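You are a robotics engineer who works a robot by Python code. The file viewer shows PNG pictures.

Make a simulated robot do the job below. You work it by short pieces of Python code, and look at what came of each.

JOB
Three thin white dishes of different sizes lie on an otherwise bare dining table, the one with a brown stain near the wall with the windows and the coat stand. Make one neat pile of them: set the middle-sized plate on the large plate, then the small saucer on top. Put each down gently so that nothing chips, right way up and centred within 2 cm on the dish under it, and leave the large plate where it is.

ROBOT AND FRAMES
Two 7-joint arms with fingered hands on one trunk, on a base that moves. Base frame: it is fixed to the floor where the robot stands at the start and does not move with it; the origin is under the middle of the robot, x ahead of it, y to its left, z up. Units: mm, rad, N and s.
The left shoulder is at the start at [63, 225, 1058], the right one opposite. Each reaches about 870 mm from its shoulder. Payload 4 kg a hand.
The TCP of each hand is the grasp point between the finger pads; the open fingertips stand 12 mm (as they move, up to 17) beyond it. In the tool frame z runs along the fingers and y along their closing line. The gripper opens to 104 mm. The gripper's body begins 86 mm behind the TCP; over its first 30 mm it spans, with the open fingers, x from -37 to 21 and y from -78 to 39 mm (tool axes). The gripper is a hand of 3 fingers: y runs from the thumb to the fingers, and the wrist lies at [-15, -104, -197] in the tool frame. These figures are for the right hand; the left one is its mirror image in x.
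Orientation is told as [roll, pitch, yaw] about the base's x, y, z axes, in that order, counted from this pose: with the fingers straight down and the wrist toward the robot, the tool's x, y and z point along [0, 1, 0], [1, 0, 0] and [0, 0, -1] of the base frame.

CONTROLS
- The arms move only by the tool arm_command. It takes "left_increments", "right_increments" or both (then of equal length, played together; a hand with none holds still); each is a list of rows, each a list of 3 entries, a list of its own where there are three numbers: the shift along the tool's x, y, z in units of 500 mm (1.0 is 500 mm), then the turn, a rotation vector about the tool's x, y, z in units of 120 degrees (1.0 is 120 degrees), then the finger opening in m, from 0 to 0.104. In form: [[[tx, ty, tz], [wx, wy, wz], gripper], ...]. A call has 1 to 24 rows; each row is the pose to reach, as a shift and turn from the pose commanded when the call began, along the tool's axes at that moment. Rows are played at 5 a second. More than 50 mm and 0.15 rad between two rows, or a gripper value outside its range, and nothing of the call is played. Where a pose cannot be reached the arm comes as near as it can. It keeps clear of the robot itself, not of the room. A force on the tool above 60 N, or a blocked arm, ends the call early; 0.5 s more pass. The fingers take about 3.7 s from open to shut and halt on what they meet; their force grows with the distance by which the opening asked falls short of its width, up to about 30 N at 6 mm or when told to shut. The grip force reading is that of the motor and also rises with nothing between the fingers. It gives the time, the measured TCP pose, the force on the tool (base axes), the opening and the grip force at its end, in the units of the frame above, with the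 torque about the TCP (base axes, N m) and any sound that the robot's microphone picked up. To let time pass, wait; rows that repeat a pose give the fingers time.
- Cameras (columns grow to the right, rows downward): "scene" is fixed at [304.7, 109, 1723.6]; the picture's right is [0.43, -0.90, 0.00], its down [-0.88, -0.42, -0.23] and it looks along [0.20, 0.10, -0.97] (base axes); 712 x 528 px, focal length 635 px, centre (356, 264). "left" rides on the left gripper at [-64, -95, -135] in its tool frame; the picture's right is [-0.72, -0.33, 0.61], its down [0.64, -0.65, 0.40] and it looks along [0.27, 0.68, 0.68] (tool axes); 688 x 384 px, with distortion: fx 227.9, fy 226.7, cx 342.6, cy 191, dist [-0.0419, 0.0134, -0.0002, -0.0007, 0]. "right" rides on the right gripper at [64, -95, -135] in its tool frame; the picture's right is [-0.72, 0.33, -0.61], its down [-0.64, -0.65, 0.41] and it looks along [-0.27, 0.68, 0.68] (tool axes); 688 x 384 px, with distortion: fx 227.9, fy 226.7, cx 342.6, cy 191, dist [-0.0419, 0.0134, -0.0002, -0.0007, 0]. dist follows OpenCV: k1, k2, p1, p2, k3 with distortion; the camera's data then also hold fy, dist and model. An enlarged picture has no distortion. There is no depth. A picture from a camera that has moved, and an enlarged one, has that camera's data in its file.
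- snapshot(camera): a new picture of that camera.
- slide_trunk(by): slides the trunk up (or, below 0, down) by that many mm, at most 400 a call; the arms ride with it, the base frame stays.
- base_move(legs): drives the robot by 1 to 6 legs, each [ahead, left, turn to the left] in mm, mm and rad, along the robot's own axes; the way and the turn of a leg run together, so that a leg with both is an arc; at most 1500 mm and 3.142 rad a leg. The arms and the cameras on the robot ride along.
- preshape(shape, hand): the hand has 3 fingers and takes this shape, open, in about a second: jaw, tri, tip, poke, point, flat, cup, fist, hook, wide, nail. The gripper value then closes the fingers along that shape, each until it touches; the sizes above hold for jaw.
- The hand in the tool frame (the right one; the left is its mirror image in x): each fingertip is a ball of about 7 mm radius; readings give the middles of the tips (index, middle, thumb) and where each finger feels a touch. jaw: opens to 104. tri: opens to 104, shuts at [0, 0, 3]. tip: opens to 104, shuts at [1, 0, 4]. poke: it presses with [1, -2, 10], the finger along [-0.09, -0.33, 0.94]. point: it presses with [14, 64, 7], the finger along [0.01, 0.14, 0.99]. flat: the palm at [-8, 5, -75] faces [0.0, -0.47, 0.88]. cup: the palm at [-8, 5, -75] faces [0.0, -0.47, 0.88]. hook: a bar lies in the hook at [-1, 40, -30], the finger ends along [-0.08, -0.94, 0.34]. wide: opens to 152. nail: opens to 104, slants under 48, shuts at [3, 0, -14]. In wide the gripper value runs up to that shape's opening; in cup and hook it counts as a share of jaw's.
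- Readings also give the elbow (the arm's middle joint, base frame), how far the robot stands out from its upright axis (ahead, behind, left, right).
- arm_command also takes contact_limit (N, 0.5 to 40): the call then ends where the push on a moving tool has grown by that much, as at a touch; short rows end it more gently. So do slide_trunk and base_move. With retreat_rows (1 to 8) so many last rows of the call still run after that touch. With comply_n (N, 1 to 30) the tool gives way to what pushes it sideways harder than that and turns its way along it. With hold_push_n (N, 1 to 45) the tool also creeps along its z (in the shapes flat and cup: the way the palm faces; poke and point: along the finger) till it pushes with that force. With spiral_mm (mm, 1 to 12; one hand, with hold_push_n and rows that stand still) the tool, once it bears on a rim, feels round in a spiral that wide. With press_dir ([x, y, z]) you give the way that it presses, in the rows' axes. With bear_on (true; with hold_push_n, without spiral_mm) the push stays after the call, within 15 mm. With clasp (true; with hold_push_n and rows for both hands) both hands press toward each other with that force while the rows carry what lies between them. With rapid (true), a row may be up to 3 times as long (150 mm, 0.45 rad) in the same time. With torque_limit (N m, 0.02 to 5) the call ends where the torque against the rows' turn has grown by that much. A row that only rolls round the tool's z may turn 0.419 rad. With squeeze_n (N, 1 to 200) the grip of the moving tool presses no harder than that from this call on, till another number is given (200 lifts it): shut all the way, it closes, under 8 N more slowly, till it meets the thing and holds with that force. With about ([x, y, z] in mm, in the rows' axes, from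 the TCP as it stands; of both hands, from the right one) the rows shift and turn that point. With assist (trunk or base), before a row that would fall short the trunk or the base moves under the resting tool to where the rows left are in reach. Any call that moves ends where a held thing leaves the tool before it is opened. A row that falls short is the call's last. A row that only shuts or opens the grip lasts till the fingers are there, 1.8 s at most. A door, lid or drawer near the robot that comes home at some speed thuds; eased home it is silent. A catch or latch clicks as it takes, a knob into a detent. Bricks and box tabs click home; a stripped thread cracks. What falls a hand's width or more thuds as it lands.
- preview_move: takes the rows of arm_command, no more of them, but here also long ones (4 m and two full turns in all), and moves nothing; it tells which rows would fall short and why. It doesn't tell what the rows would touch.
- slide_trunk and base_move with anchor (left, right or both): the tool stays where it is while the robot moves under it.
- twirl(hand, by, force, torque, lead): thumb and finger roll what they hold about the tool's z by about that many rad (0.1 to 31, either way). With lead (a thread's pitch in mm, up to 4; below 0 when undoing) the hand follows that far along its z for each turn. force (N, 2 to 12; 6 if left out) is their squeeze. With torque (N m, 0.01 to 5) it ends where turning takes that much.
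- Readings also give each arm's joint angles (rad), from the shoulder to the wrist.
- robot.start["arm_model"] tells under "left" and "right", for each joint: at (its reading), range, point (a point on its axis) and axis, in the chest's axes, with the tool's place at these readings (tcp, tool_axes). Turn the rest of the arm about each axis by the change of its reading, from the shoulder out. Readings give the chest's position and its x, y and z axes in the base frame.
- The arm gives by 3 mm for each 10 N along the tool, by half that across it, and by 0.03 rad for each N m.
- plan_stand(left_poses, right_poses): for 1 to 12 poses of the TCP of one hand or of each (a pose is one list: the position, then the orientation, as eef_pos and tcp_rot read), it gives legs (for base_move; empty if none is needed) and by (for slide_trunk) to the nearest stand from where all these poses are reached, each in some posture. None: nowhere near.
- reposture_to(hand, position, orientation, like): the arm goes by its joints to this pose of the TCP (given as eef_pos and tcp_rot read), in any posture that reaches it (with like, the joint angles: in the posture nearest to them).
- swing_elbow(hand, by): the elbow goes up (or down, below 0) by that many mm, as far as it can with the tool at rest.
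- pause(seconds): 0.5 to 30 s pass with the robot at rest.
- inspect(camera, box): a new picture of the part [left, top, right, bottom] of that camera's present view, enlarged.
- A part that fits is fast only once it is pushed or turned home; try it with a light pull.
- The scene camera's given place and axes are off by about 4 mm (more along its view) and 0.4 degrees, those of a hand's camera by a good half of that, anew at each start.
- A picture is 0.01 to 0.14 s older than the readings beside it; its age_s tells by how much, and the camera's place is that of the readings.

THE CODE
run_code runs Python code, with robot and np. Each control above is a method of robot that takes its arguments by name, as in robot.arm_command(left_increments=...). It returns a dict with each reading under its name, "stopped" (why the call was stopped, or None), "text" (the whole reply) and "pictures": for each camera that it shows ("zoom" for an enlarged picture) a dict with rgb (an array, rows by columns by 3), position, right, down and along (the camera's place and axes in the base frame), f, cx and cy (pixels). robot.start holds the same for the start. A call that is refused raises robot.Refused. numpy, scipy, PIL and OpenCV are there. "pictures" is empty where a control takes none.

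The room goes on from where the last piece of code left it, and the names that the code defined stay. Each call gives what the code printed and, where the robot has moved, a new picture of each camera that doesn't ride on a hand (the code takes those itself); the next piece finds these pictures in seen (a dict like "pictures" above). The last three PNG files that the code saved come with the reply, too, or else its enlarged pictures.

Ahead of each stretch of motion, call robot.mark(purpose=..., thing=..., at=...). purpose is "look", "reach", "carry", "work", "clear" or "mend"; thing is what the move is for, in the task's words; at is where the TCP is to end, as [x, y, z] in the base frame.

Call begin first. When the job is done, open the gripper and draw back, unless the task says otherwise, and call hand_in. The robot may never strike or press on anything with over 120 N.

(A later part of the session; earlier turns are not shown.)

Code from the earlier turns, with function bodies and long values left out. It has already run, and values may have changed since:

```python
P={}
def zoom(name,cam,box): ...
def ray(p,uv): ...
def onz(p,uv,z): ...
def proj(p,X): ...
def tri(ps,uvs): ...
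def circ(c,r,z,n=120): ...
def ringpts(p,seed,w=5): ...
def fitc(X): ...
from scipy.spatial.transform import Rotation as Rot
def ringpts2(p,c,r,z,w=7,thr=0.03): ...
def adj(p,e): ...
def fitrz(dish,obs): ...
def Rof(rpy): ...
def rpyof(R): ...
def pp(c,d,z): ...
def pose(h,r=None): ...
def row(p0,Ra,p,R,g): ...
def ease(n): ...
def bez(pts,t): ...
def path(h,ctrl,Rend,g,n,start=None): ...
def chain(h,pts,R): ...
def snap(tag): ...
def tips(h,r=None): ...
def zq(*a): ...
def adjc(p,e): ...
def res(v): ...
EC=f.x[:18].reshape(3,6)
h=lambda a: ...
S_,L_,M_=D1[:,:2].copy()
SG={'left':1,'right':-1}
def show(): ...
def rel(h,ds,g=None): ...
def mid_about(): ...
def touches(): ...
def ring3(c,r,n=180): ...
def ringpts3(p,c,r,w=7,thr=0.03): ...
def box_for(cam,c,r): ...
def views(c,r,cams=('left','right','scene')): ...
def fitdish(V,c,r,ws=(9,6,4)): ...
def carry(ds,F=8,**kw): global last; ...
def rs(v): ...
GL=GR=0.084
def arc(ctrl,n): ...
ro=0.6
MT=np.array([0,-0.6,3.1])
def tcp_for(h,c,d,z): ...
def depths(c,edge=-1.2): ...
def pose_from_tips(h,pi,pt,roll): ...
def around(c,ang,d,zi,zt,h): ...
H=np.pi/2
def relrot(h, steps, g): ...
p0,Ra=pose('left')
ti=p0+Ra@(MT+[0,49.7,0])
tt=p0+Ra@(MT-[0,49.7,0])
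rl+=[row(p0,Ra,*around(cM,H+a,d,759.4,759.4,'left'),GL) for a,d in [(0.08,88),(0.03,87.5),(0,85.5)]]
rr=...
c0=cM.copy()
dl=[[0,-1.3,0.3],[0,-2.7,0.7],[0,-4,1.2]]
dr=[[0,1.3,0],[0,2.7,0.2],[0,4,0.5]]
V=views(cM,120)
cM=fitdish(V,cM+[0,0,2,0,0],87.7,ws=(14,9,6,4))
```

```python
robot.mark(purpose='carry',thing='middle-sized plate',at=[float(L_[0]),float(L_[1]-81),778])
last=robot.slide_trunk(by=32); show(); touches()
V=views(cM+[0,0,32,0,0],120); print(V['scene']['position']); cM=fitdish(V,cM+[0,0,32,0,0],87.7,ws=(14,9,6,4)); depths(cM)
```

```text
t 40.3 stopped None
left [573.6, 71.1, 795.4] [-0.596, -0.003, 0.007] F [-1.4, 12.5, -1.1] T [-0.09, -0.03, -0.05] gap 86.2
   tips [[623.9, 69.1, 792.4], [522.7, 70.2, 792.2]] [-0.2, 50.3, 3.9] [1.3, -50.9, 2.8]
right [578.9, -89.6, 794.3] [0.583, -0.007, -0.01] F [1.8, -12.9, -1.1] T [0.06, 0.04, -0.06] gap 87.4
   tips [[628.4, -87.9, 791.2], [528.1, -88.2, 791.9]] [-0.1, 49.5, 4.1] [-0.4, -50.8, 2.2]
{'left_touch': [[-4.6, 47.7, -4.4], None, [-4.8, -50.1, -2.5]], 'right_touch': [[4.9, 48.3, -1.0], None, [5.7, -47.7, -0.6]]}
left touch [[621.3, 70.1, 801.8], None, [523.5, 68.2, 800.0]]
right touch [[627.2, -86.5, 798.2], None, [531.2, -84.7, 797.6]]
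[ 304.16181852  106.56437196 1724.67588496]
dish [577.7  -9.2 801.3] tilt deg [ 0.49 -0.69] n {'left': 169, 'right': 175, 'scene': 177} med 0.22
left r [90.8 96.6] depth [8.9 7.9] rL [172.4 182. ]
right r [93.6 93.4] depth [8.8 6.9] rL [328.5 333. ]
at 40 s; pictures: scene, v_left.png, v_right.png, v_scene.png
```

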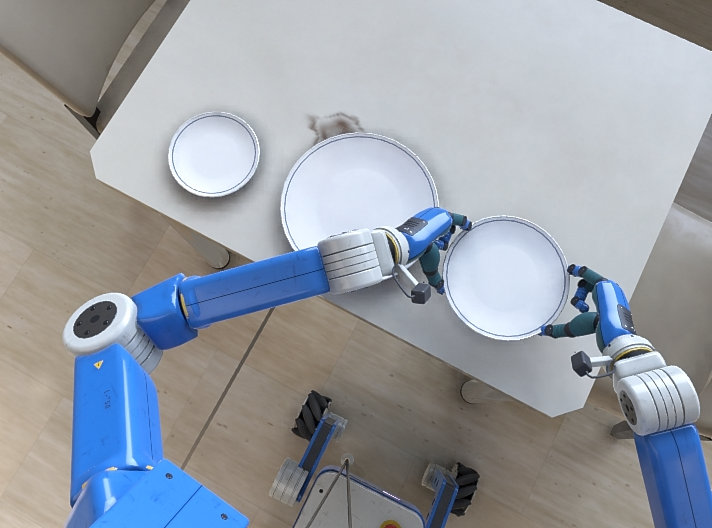

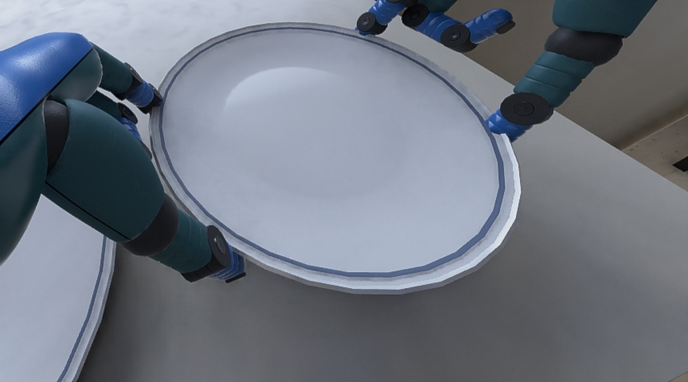

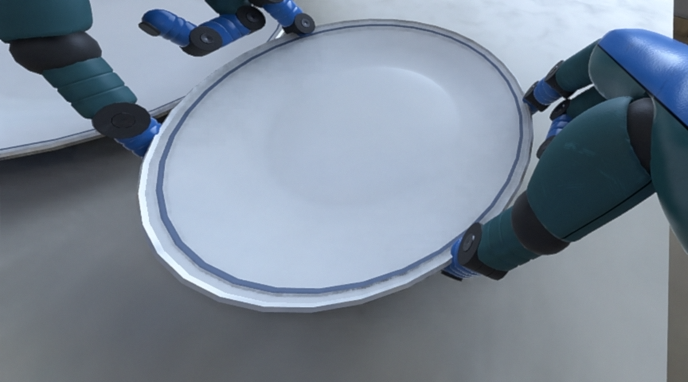

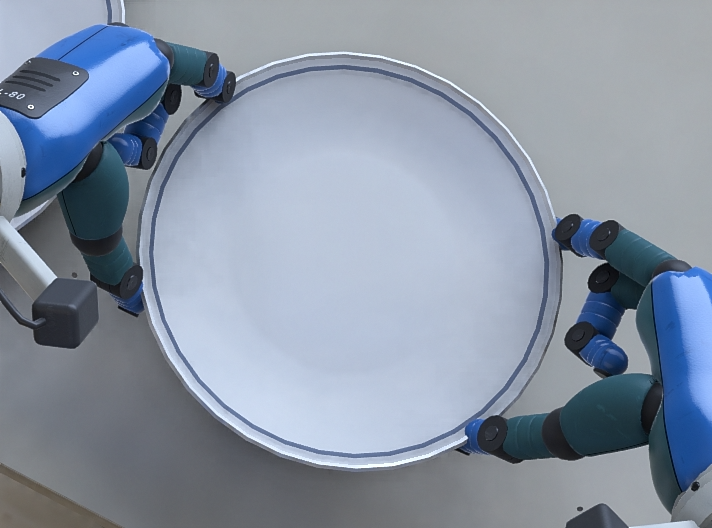

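```python
def leg(d):
    th=last['robot x, y, heading'][2]; c,s_=np.cos(th),np.sin(th)
    return [[float(c*d[0]+s_*d[1]),float(-s_*d[0]+c*d[1]),0.0]]
def midp(): return (pose('left')[0]+pose('right')[0])/2
m0=midp()
last=robot.base_move(legs=leg(L_-cM[:2]),contact_limit=30); show(); touches(); print(last['robot x, y, heading'])
c0=cM.copy(); c0[:3]+=midp()-m0
V=views(c0,140); print(V['scene']['position']); cM=fitdish(V,c0,87.7,ws=(9,6,4)); depths(cM)
cL=fitdish(V,[*L_,771,0,0],117.8,ws=(7,5,4))
```

```text
t 46.5 stopped None
left [588.5, 316.9, 795.2] [-0.599, -0.005, 0.003] F [-0.3, 12.5, -0.6] T [-0.08, 0.04, -0.08] gap 77.0
   tips [[636.8, 315.1, 793.1], [539.5, 314.7, 793.4]] [-0.3, 48.3, 3.0] [-0.8, -49.0, 2.4]
right [591.7, 156.6, 794.9] [0.585, -0.006, -0.012] F [1.5, -11.9, -1.3] T [0.07, -0.01, -0.05] gap 84.6
   tips [[643.0, 157.4, 791.5], [542.0, 158.7, 791.5]] [-0.9, 51.3, 3.9] [-0.5, -49.7, 3.4]
{'left_touch': [[-5.4, 47.5, -4.7], None, [-6.3, -47.9, -5.0]], 'right_touch': [[5.2, 48.2, -0.7], None, [5.9, -46.8, -1.7]]}
left touch [[636.0, 315.2, 802.4], None, [540.6, 314.4, 802.6]]
right touch [[639.9, 160.0, 798.6], None, [544.9, 161.1, 799.3]]
[12.3, 251.3, -0.006]
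[ 304.16181852  106.56437196 1724.67588496]
dish [592.2 237.4 804.3] tilt deg [ 1.49 -0.08] n {'left': 174, 'right': 142, 'scene': 177} med 0.22
left r [89.3 93.3] depth [12.  11.6] rL [88.7 92.5]
right r [95.1 93.6] depth [9.6 9.5] rL [95.9 94.3]
dish [592.2 238.5 771.1] tilt deg [-0.05 -0.  ] n {'left': 67, 'right': 35, 'scene': 121} med 0.19
at 47 s; pictures: scene, v_left.png, v_right.png, v_scene.png
```

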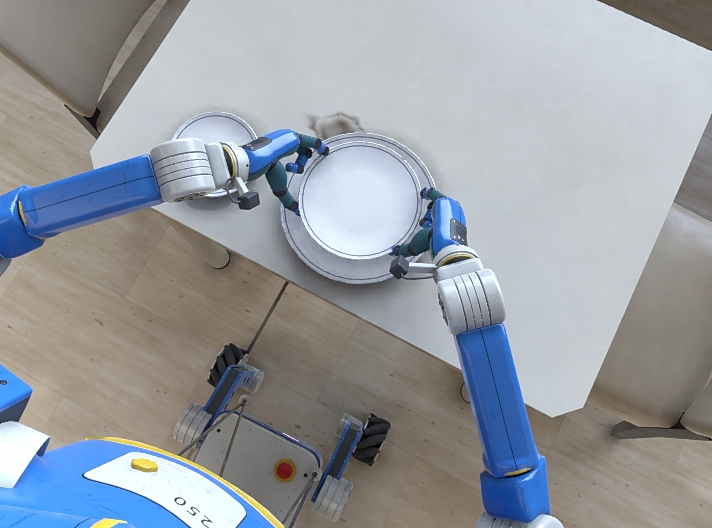

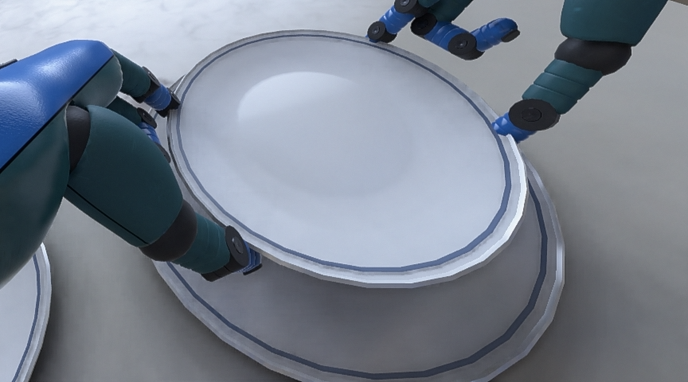

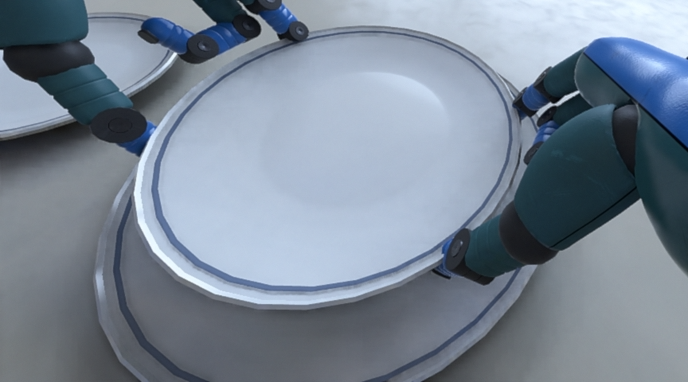

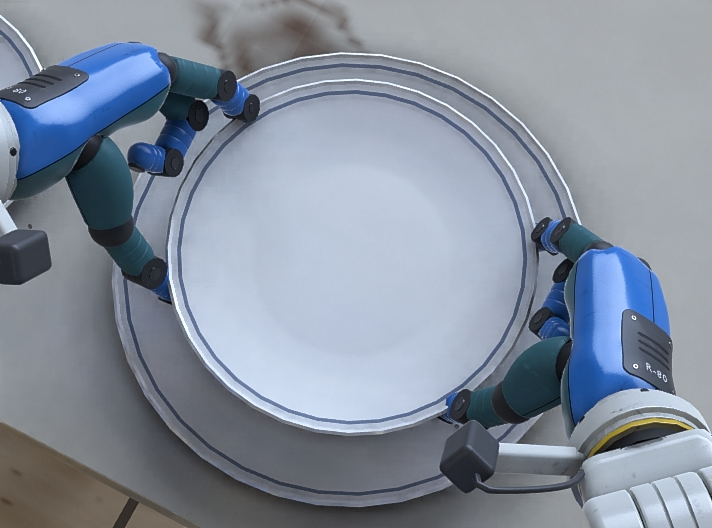

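```python
m0=midp()
last=robot.slide_trunk(by=-17,contact_limit=30); show(); touches()
c0=cM.copy(); c0[:3]+=midp()-m0
V=views(c0,135); cM=fitdish(V,c0,87.7,ws=(9,6,4)); depths(cM)
```

```text
t 48.7 stopped None
left [587.6, 316.8, 778.3] [-0.601, -0.002, 0.004] F [-1.8, 10.0, -2.2] T [-0.08, 0.04, 0.01] gap 77.8
   tips [[635.9, 314.5, 776.1], [538.6, 314.6, 776.7]] [-0.7, 48.3, 3.3] [-0.8, -49.0, 2.4]
right [593.7, 156.7, 779.6] [0.584, -0.009, -0.014] F [1.6, -10.3, -2.3] T [0.09, 0.02, -0.16] gap 82.4
   tips [[641.8, 159.1, 777.0], [544.1, 158.9, 776.0]] [0.9, 48.0, 4.2] [-0.5, -49.7, 3.4]
{'left_touch': [[-6.2, 46.9, -5.2], None, [-6.7, -49.1, -5.7]], 'right_touch': [[5.3, 49.2, -3.5], None, [6.0, -46.9, -5.3]]}
left touch [[634.5, 314.8, 786.2], None, [538.5, 314.3, 786.7]]
right touch [[642.9, 158.5, 785.9], None, [546.8, 159.4, 786.9]]
dish [591.9 236.5 789.8] tilt deg [-0.1   0.59] n {'left': 173, 'right': 164, 'scene': 178} med 0.21
left r [89.7 94.4] depth [11.9 12.4] rL [87.7 92.9]
right r [92.2 91.1] depth [11.2 13.2] rL [93.7 93. ]
at 49 s; pictures: scene, v_left.png, v_right.png, v_scene.png
```

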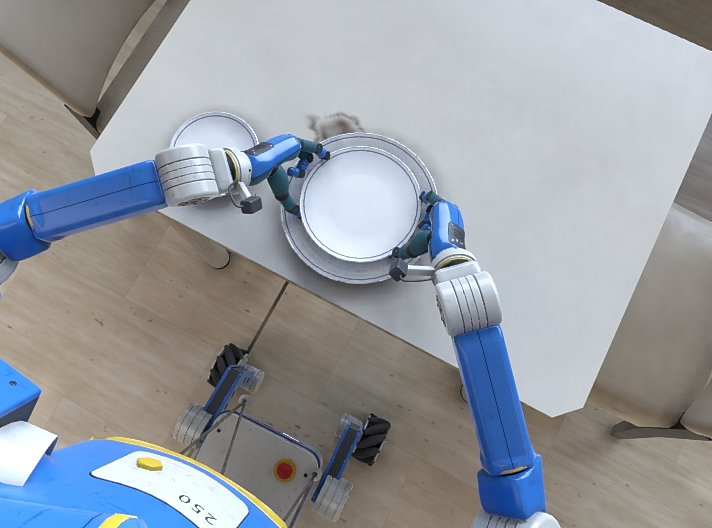

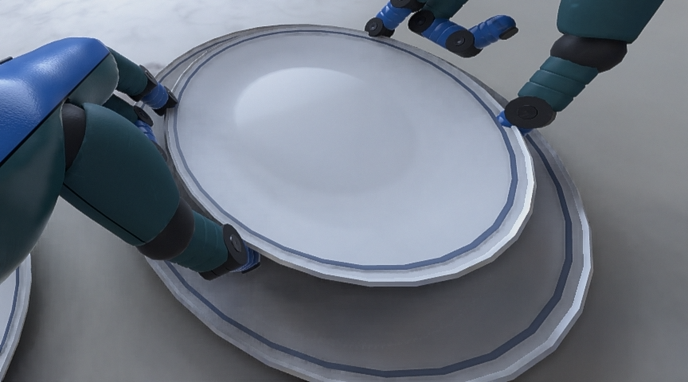

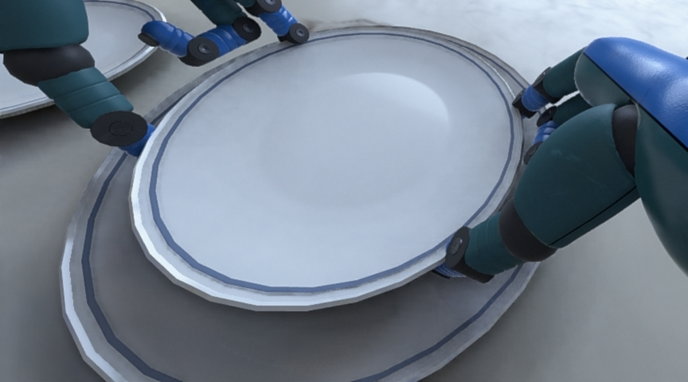

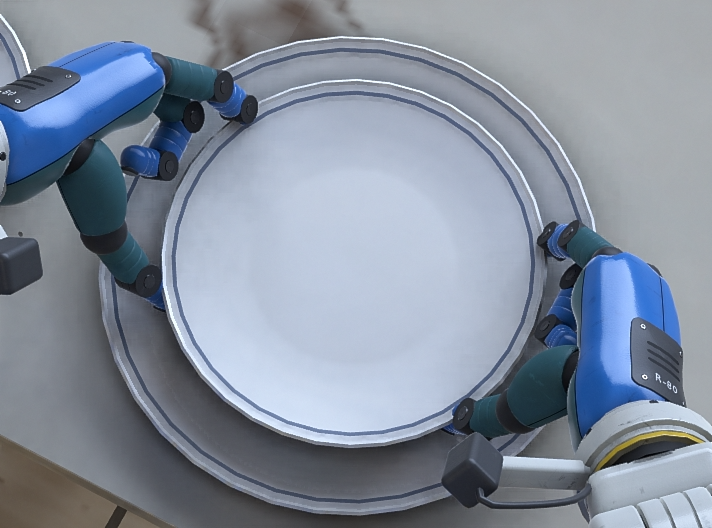

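```python
t=np.arange(1,9)/8
last=robot.arm_command(left_increments=rel('left',[[0,5.5*a,-3.2*min(1,1.5*a)] for a in t],GL),right_increments=rel('right',[[0,-4*a,-2.8*min(1,1.5*a)] for a in t],GR)); show(); touches()
c0=cM+[0,0,-3,0,0]
V=views(c0,135); cM=fitdish(V,c0,87.7,ws=(12,9,6,4)); depths(cM)
```

```text
t 50.9 stopped None
left [587.9, 318.4, 778.0] [-0.601, 0.0, 0.002] F [-0.1, 2.2, 0.2] T [-0.05, 0.05, 0.11] gap 82.6
   tips [[635.3, 315.6, 775.6], [538.9, 316.3, 776.5]] [-1.0, 47.4, 3.6] [-0.8, -49.0, 2.4]
right [592.7, 156.6, 777.2] [0.589, -0.007, -0.014] F [0.4, -2.9, -0.4] T [-0.01, 0.05, -0.2] gap 82.1
   tips [[639.9, 159.0, 775.0], [542.7, 160.2, 774.7]] [1.2, 47.1, 3.8] [1.2, -50.1, 3.4]
{'left_touch': [[-5.6, 46.7, -4.1], None, [-1.9, -50.8, 0.1]], 'right_touch': [[6.7, 46.0, -2.9], None, [-0.8, -52.8, 4.8]]}
left touch [[634.6, 316.2, 784.5], None, [537.1, 316.7, 779.0]]
right touch [[638.7, 159.9, 783.7], None, [540.0, 159.3, 772.4]]
dish [589.5 237.9 787.1] tilt deg [-0.08  2.14] n {'left': 179, 'right': 180, 'scene': 179} med 0.13
left r [90.4 93. ] depth [ 8.4 11.2] rL [88.4 94.2]
right r [93.8 90.5] depth [ 9.1 13. ] rL [92.8 92.6]
at 51 s; pictures: scene, v_left.png, v_right.png, v_scene.png
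```

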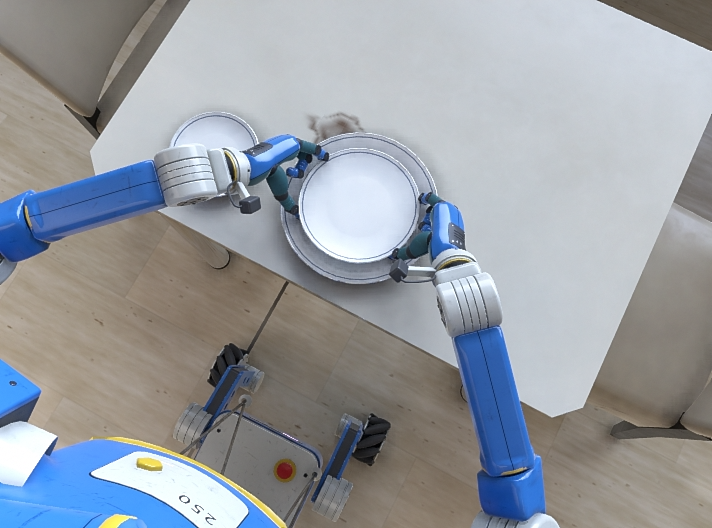

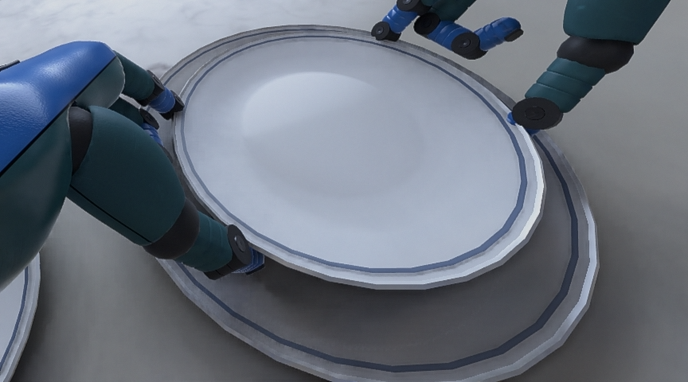

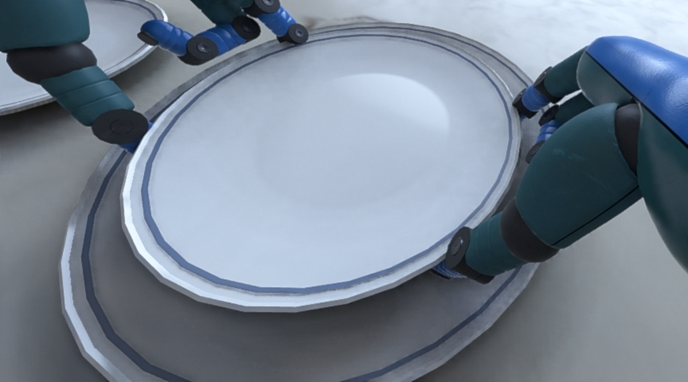

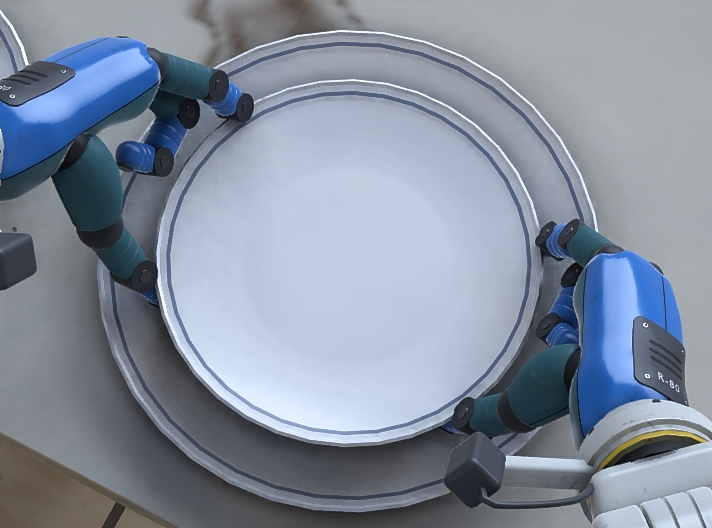

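```python
t=np.arange(1,13)/12
def part(h,d,dz,pitch,t):
    return relrot(h,[([0,SG[h]*d*a,dz*a-49*pitch*min(1,3*a)],[0,pitch*min(1,3*a),0]) for a in t],GL)
last=robot.arm_command(left_increments=part('left',3,0.6,0.03,t),right_increments=part('right',3,0.6,0.025,t)); show(); touches()
c0=cM+[0,0,-5,0,0.02]
V=views(c0,135); cM=fitdish(V,c0,87.7,ws=(16,12,9,6,4)); depths(cM)
```

```text
t 53.7 stopped None
left [586.4, 320.5, 776.6] [-0.605, 0.021, 0.001] F [-0.5, -0.8, 0.6] T [0.0, -0.15, -0.01] gap 86.4
   tips [[636.7, 316.5, 772.3], [537.5, 319.2, 775.5]] [-1.5, 50.4, 5.0] [0.2, -48.9, 2.5]
right [592.0, 156.0, 777.2] [0.589, 0.014, -0.008] F [0.6, 0.5, 3.5] T [0.07, -0.05, 0.03] gap 90.7
   tips [[641.4, 159.6, 772.7], [541.5, 158.9, 775.0]] [1.2, 49.4, 5.4] [0.5, -50.5, 3.8]
{'left_touch': [[0.9, 54.0, 6.9], None, [-0.7, -50.6, 4.5]], 'right_touch': [[-1.0, 53.7, 6.3], None, [-2.0, -53.9, 7.0]]}
left touch [[640.3, 317.4, 769.3], None, [535.7, 317.3, 774.4]]
right touch [[645.6, 158.2, 770.7], None, [538.0, 158.7, 771.0]]
dish [589.7 238.4 785. ] tilt deg [-0.35  0.4 ] n {'left': 162, 'right': 128, 'scene': 179} med 0.28
left r [91.3 96.3] depth [10.7  8.2] rL [89.8 97.4]
right r [94.2 92.9] depth [11.3  9.6] rL [93.1 94.3]
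at 54 s; pictures: scene, v_left.png, v_right.png, v_scene.png
```

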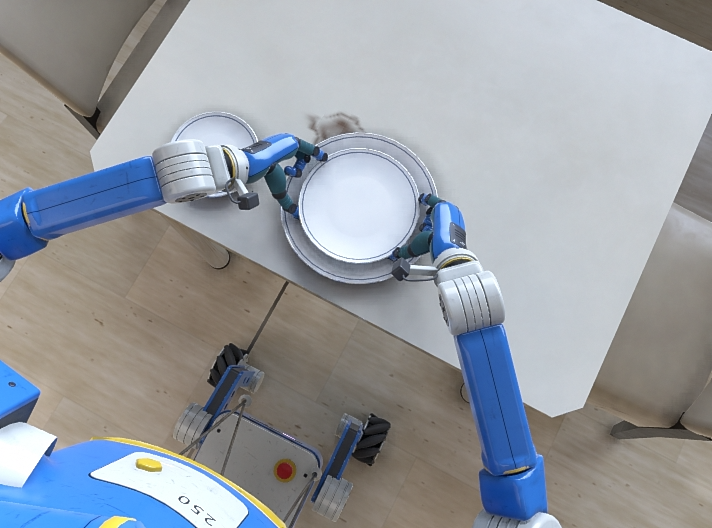

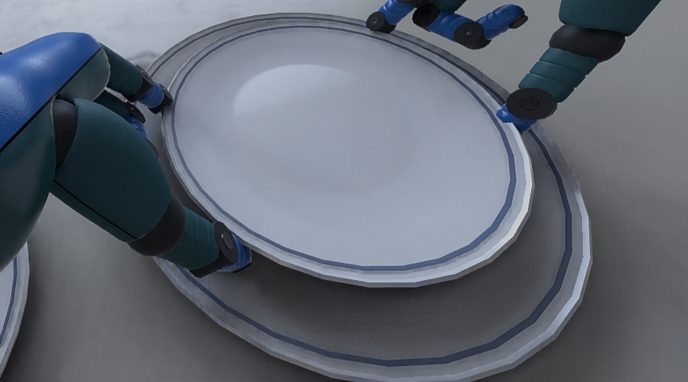

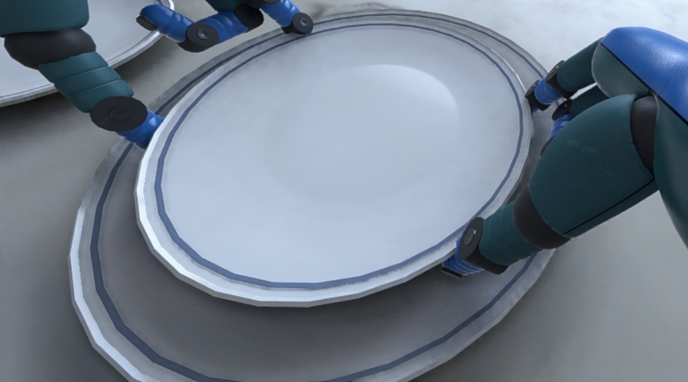

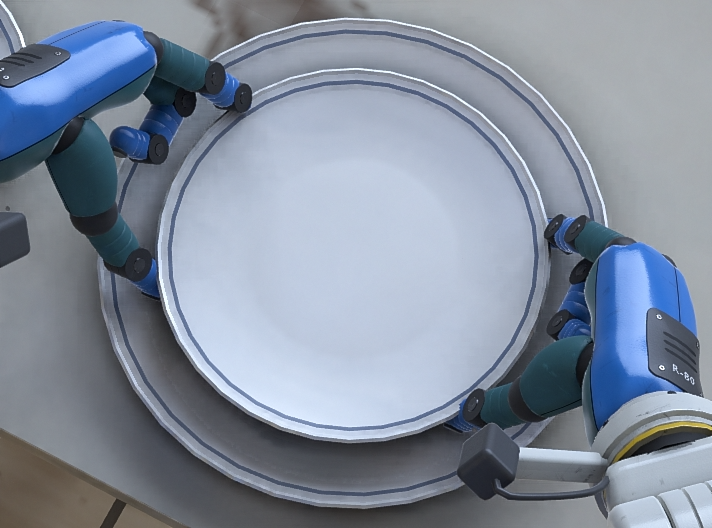

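```python
t=np.arange(1,15)/14
last=robot.arm_command(left_increments=rel('left',[[0,3*a,0.5*min(1,3*a)+0.6*a] for a in t],GL),right_increments=rel('right',[[0,-3*a,1.5*min(1,3*a)+0.6*a] for a in t],GR)); show(); touches()
c0=cM+[0,0,-4,0,0]
V=views(c0,135); cM=fitdish(V,c0,87.7,ws=(16,12,9,6,4)); depths(cM)
```

```text
t 57.0 stopped None
left [586.5, 323.9, 778.3] [-0.604, 0.024, 0.0] F [-0.4, -0.8, 0.5] T [0.02, -0.09, -0.04] gap 86.4
   tips [[636.8, 319.8, 773.8], [537.6, 322.6, 777.3]] [-1.5, 50.4, 5.0] [0.2, -48.9, 2.5]
right [590.2, 152.2, 778.3] [0.587, 0.014, -0.007] F [0.5, -0.4, 1.1] T [-0.01, 0.0, 0.03] gap 90.7
   tips [[639.9, 154.9, 773.4], [538.7, 154.6, 776.1]] [0.2, 49.7, 5.2] [0.1, -51.5, 3.6]
{'left_touch': [[2.8, 55.3, 8.5], None, [-0.2, -50.8, 6.7]], 'right_touch': [[-1.9, 53.1, 9.0], None, [-5.4, -56.8, 9.9]]}
left touch [[641.6, 321.4, 768.4], None, [535.6, 319.9, 774.1]]
right touch [[643.2, 155.2, 769.0], None, [533.3, 153.6, 767.9]]
dish [590.3 238.2 778.9] tilt deg [1.99 0.48] n {'left': 177, 'right': 155, 'scene': 179} med 0.16
left r [93.8 99.5] depth [6.3 3.7] rL [ 92.8 100.2]
right r [97.1 98.2] depth [ 1.  -0.9] rL [96.4 99.5]
at 57 s; pictures: scene, v_left.png, v_right.png, v_scene.png
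```

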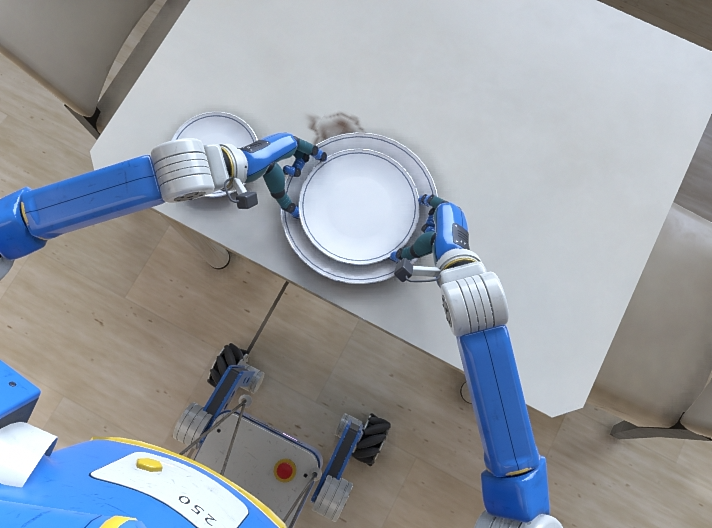

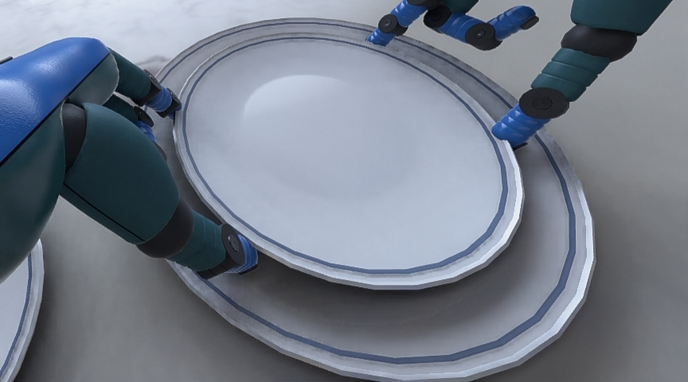

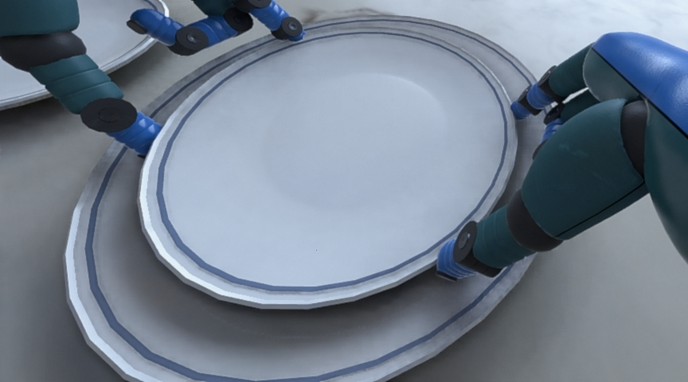

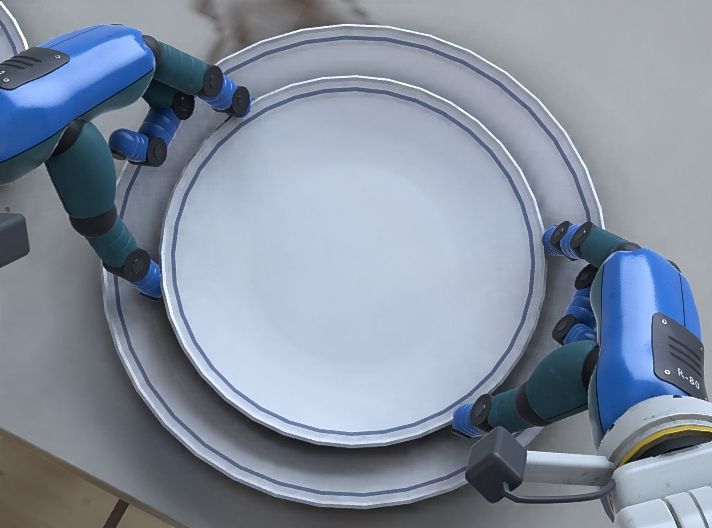

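```python
robot.mark(purpose='clear',thing='middle-sized plate',at=[590,142,783])
d=np.array([.3,.6,.9,1.2,1.6,2,2.4,2.8,3.3,4,5,6.5,8.5,11])
last=robot.arm_command(left_increments=rel('left',[[0,a,0.25*a+max(0,a-4)*0.3] for a in d],GL),right_increments=rel('right',[[0,-a*0.9,0.25*a+max(0,a-4)*0.3] for a in d],GR)); show(); touches()
c0=cM.copy(); c0[2]=777.3; c0[3:]=0
V=views(c0,135); cM=fitdish(V,c0,87.7,ws=(12,9,6,4)); depths(cM); cL=fitdish(V,[*L_,771,0,0],117.8,ws=(7,5,4))
```

```text
t 58.8 stopped stopped in row 8 (left hand): the held thing left the tool; the commanded pose is now the measured one
left [587.1, 326.3, 778.5] [-0.604, 0.024, 0.0] F [0.1, -0.5, 1.8] T [-0.01, -0.12, -0.05] gap 82.8
   tips [[637.4, 322.8, 774.7], [537.3, 324.3, 777.7]] [-1.4, 50.4, 4.1] [-0.5, -49.8, 2.8]
right [591.8, 150.0, 779.6] [0.587, 0.014, -0.006] F [0.2, 0.1, 0.8] T [0.0, -0.04, 0.01] gap 90.7
   tips [[641.5, 153.8, 775.1], [540.3, 152.4, 777.4]] [1.3, 49.7, 5.4] [0.1, -51.5, 3.6]
{'left_touch': [[3.5, 55.4, 8.9], None, None], 'right_touch': [[-4.4, 56.0, 10.4], None, [-7.2, -57.3, 9.6]], 'stopped in row 8 (left hand)': 'the held thing left the tool; the commanded pose is now the measured one'}
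left touch [[642.3, 324.1, 767.9], None, None]
right touch [[647.7, 151.8, 767.7], None, [534.3, 149.7, 768.4]]
dish [590.1 238.2 777.4] tilt deg [-0.28 -0.26] n {'left': 180, 'right': 178, 'scene': 180} med 0.14
left r [ 96.9 101. ] depth [ 1.3 -2.2] rL [ 95.7 101.7]
right r [98.8 99.2] depth [ 1.7 -1. ] rL [ 98.1 100.5]
dish [592.  238.7 771.3] tilt deg [-0.25 -0.12] n {'left': 133, 'right': 118, 'scene': 126} med 0.15
at 59 s; pictures: scene, v_left.png, v_right.png, v_scene.png
```

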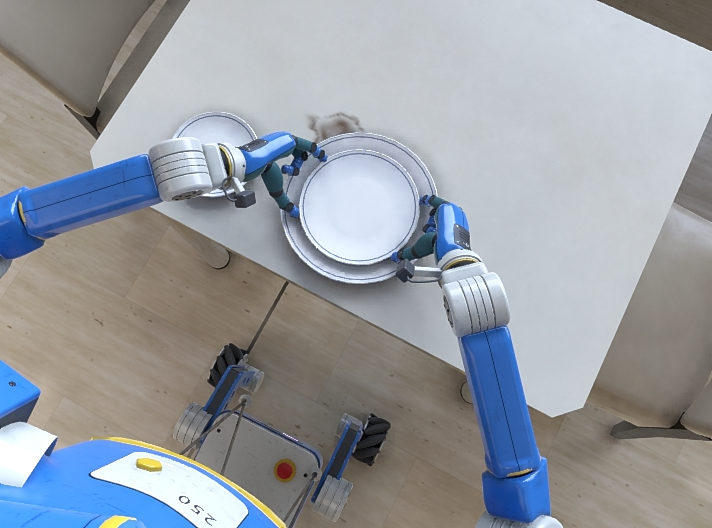

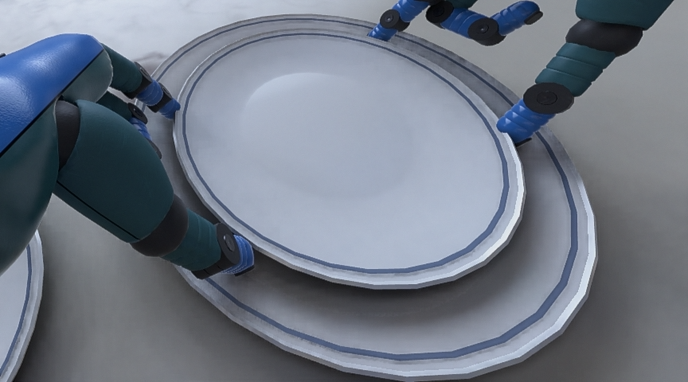

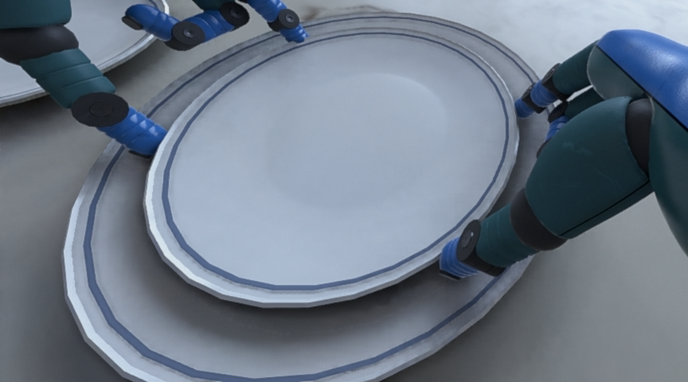

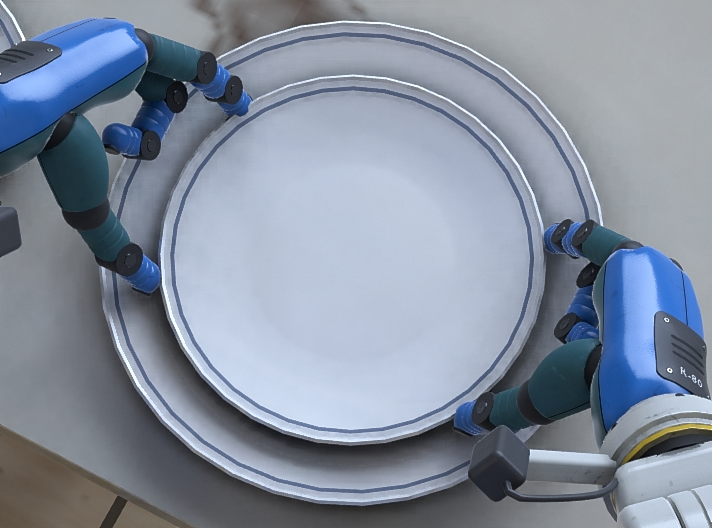

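```python
print('chair',onz(adjc(P['scene'],EC[0]),[(0,48),(92,115),(150,0)],460).round(0),onz(adjc(P['scene'],EC[0]),[(0,48),(92,115)],700).round(0))
cMf=cM.copy()
cS=np.array([*S_,765.3,0,0]); GL=GR=0.075
RL=Rof([-ro,0.008,0]); RR=Rof([ro,0.008,0]); RH={'left':RL,'right':RR}
rows={}
for h in SG:
    p0,Ra=pose(h); e=tcp_for(h,cS,71,772)-p0; s_=SG[h]
    ds=arc([[0,0,0],[0,s_*22,20],[0,s_*15,75],e*[.5,.5,0]+[0,0,70],e+[0,0,75],e+[0,0,35],e],18)
    rv=Rot.from_matrix(Ra.T@RH[h]).as_rotvec()
    rows[h]=[row(p0,Ra,p0+d,Ra@Rot.from_rotvec(rv*(i+1)/18).as_matrix(),0.087 if i<5 else GL) for i,d in enumerate(ds)]
    print((p0+ds).round(0).tolist())
print(robot.preview_move(left_increments=rows['left'],right_increments=rows['right'])['text'])
snap('2')
```

```text
chair [[ 672. 1160.  460.]
 [ 621.  892.  460.]
 [ 922.  921.  460.]] [[602. 960. 700.]
 [561. 743. 700.]]
[[587.0, 329.0, 782.0], [587.0, 334.0, 789.0], [587.0, 341.0, 799.0], [586.0, 351.0, 810.0], [585.0, 365.0, 821.0], [584.0, 384.0, 829.0], [583.0, 405.0, 835.0], [581.0, 427.0, 838.0], [580.0, 451.0, 839.0], [578.0, 474.0, 838.0], [576.0, 497.0, 836.0], [575.0, 518.0, 831.0], [574.0, 537.0, 823.0], [573.0, 551.0, 812.0], [572.0, 559.0, 799.0], [572.0, 562.0, 787.0], [572.0, 562.0, 779.0], [572.0, 562.0, 775.0]]
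[[592.0, 147.0, 783.0], [592.0, 143.0, 792.0], [591.0, 147.0, 806.0], [590.0, 160.0, 818.0], [589.0, 179.0, 826.0], [587.0, 202.0, 833.0], [586.0, 227.0, 837.0], [584.0, 253.0, 839.0], [582.0, 280.0, 840.0], [580.0, 307.0, 839.0], [578.0, 333.0, 837.0], [576.0, 358.0, 832.0], [575.0, 381.0, 825.0], [573.0, 399.0, 816.0], [573.0, 411.0, 803.0], [572.0, 416.0, 789.0], [572.0, 417.0, 780.0], [572.0, 417.0, 775.0]]
every row is in reach
left fingertips at the last pose, as now bent (base frame): [[622.0, 560.0, 771.0], [568.0, 596.0, 809.0], [522.0, 561.0, 772.0]]
right fingertips at the last pose, as now bent (base frame): [[622.0, 420.0, 770.0], [569.0, 381.0, 809.0], [521.0, 419.0, 771.0]]
at 59 s; pictures: scene, left2.png, right2.png
```

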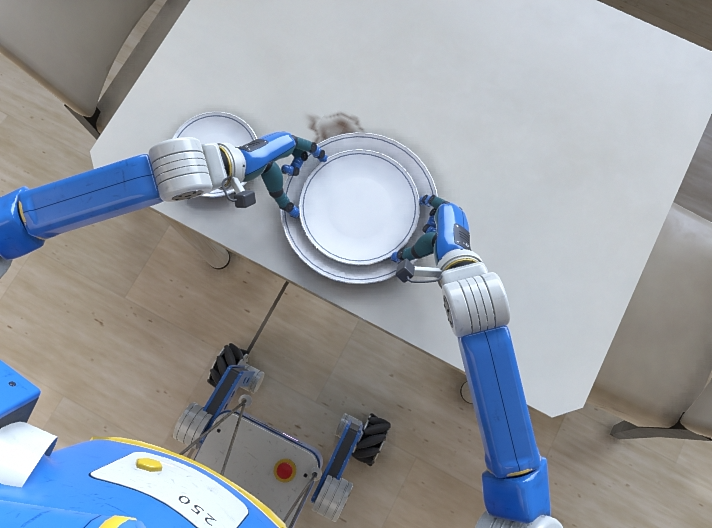

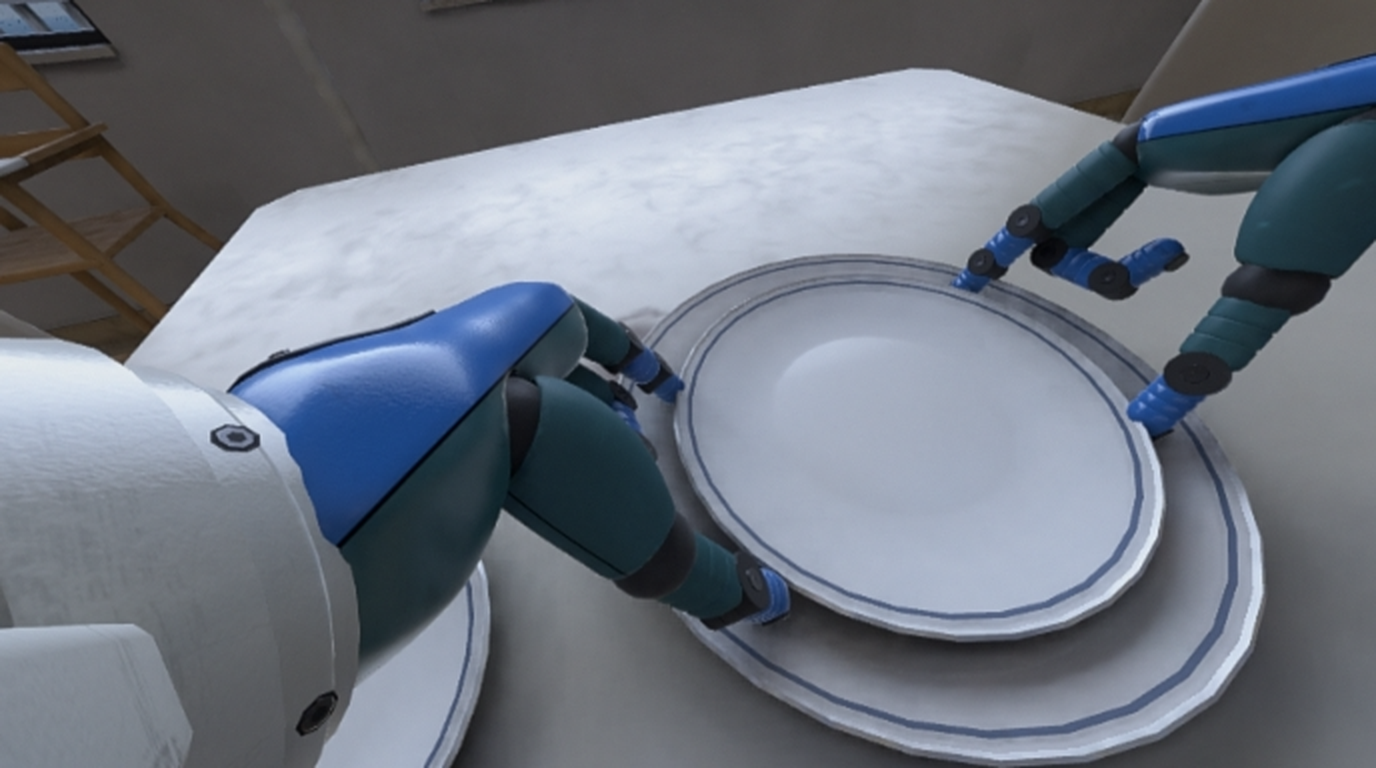

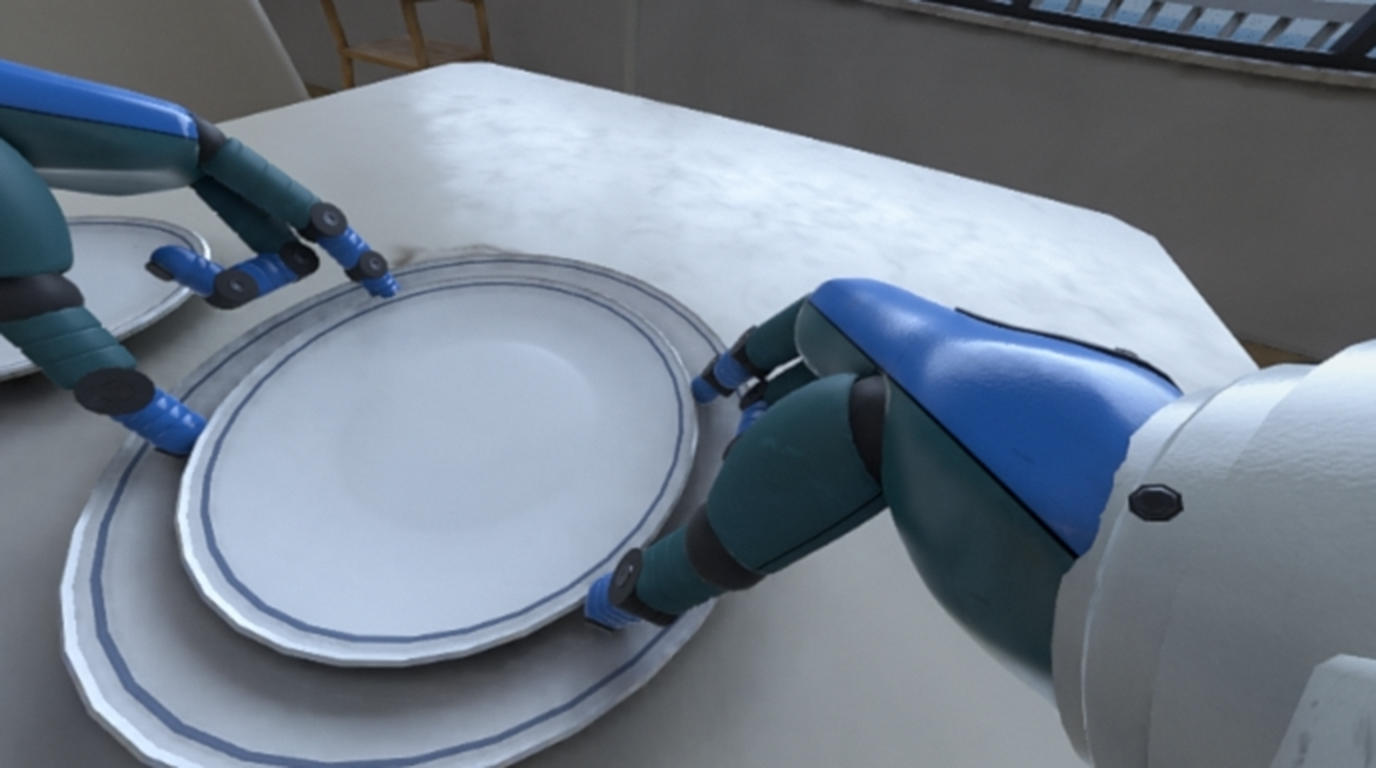

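```python
robot.mark(purpose='reach',thing='small saucer',at=tcp_for('right',cS,62,758.5).tolist())
last=robot.arm_command(left_increments=rows['left'],right_increments=rows['right']); show(); touches()
if not last['stopped']:
    V=views(cS,105); cS=fitdish(V,cS,67.0,ws=(12,9,6,4)); depths(cS)
```

```text
t 59.8 stopped stopped in row 3 (right hand): the held thing left the tool; the commanded pose is now the measured one
left [587.5, 337.6, 794.6] [-0.604, 0.024, 0.0] F [-0.3, -0.2, -0.4] T [0.01, 0.02, 0.01] gap 84.4
   tips [[637.5, 335.1, 790.1], [535.9, 335.9, 793.9]] [-0.2, 50.1, 4.2] [-0.3, -51.6, 2.6]
right [592.6, 144.9, 797.7] [0.587, 0.015, -0.006] F [0.1, 0.1, -0.5] T [-0.02, 0.0, -0.01] gap 92.8
   tips [[642.8, 147.5, 792.2], [539.2, 147.8, 795.3]] [-0.2, 50.3, 5.6] [0.4, -53.4, 4.1]
{'stopped in row 3 (right hand)': 'the held thing left the tool; the commanded pose is now the measured one'}
left touch []
right touch []
at 60 s; pictures: scene
```

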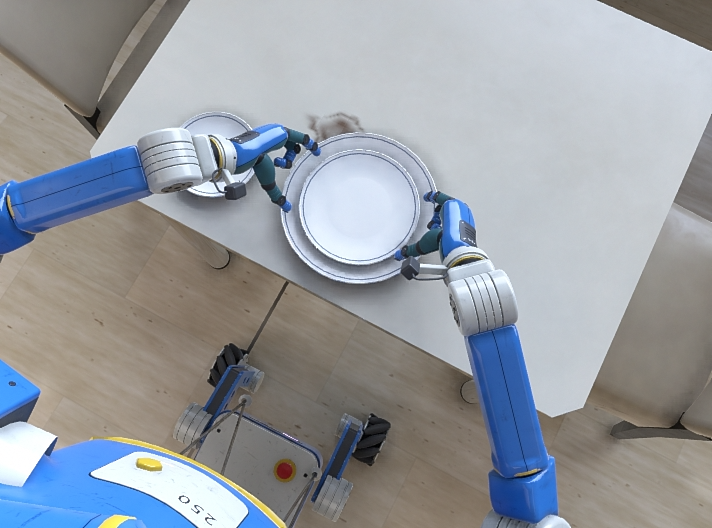

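```python
rows={}
for h in SG:
    p0,Ra=pose(h); e=tcp_for(h,cS,71,772)-p0
    ds=arc([[0,0,0],[0,5,50],e*[.5,.5,0]+[0,0,45],e+[0,0,75],e+[0,0,35],e],16)
    rv=Rot.from_matrix(Ra.T@RH[h]).as_rotvec()
    rows[h]=[row(p0,Ra,p0+d,Ra@Rot.from_rotvec(rv*(i+1)/16).as_matrix(),GL) for i,d in enumerate(ds)]
last=robot.arm_command(left_increments=rows['left'],right_increments=rows['right']); show(); touches()
V=views(cS,105); cS=fitdish(V,cS,67.0,ws=(12,9,6,4)); depths(cS)
```

```text
t 64.2 stopped None
left [569.2, 562.4, 773.7] [-0.6, 0.009, -0.003] F [0.9, -0.1, 1.4] T [-0.01, -0.02, -0.02] gap 73.4
   tips [[613.3, 560.0, 769.9], [523.1, 560.8, 771.6]] [0.0, 44.1, 4.1] [0.0, -46.1, 3.0]
right [574.7, 416.5, 773.7] [0.597, 0.01, -0.008] F [1.5, 0.3, 0.1] T [-0.02, 0.02, -0.01] gap 75.3
   tips [[620.7, 418.1, 769.3], [528.5, 419.0, 772.0]] [-0.6, 46.0, 4.4] [0.5, -46.2, 3.0]
{}
left touch []
right touch []
dish [553.6 500.2 789.9] tilt deg [-37.37  36.33] n {'left': 3, 'right': 1, 'scene': 1} med 0.0
left r [67.6 70. ] depth [-55.6  -7.5] rL [322.1 329.6]
right r [105.7  50.4] depth [21.  69.6] rL [181.8 191.3]
at 64 s; pictures: scene, v_left.png, v_right.png, v_scene.png
```

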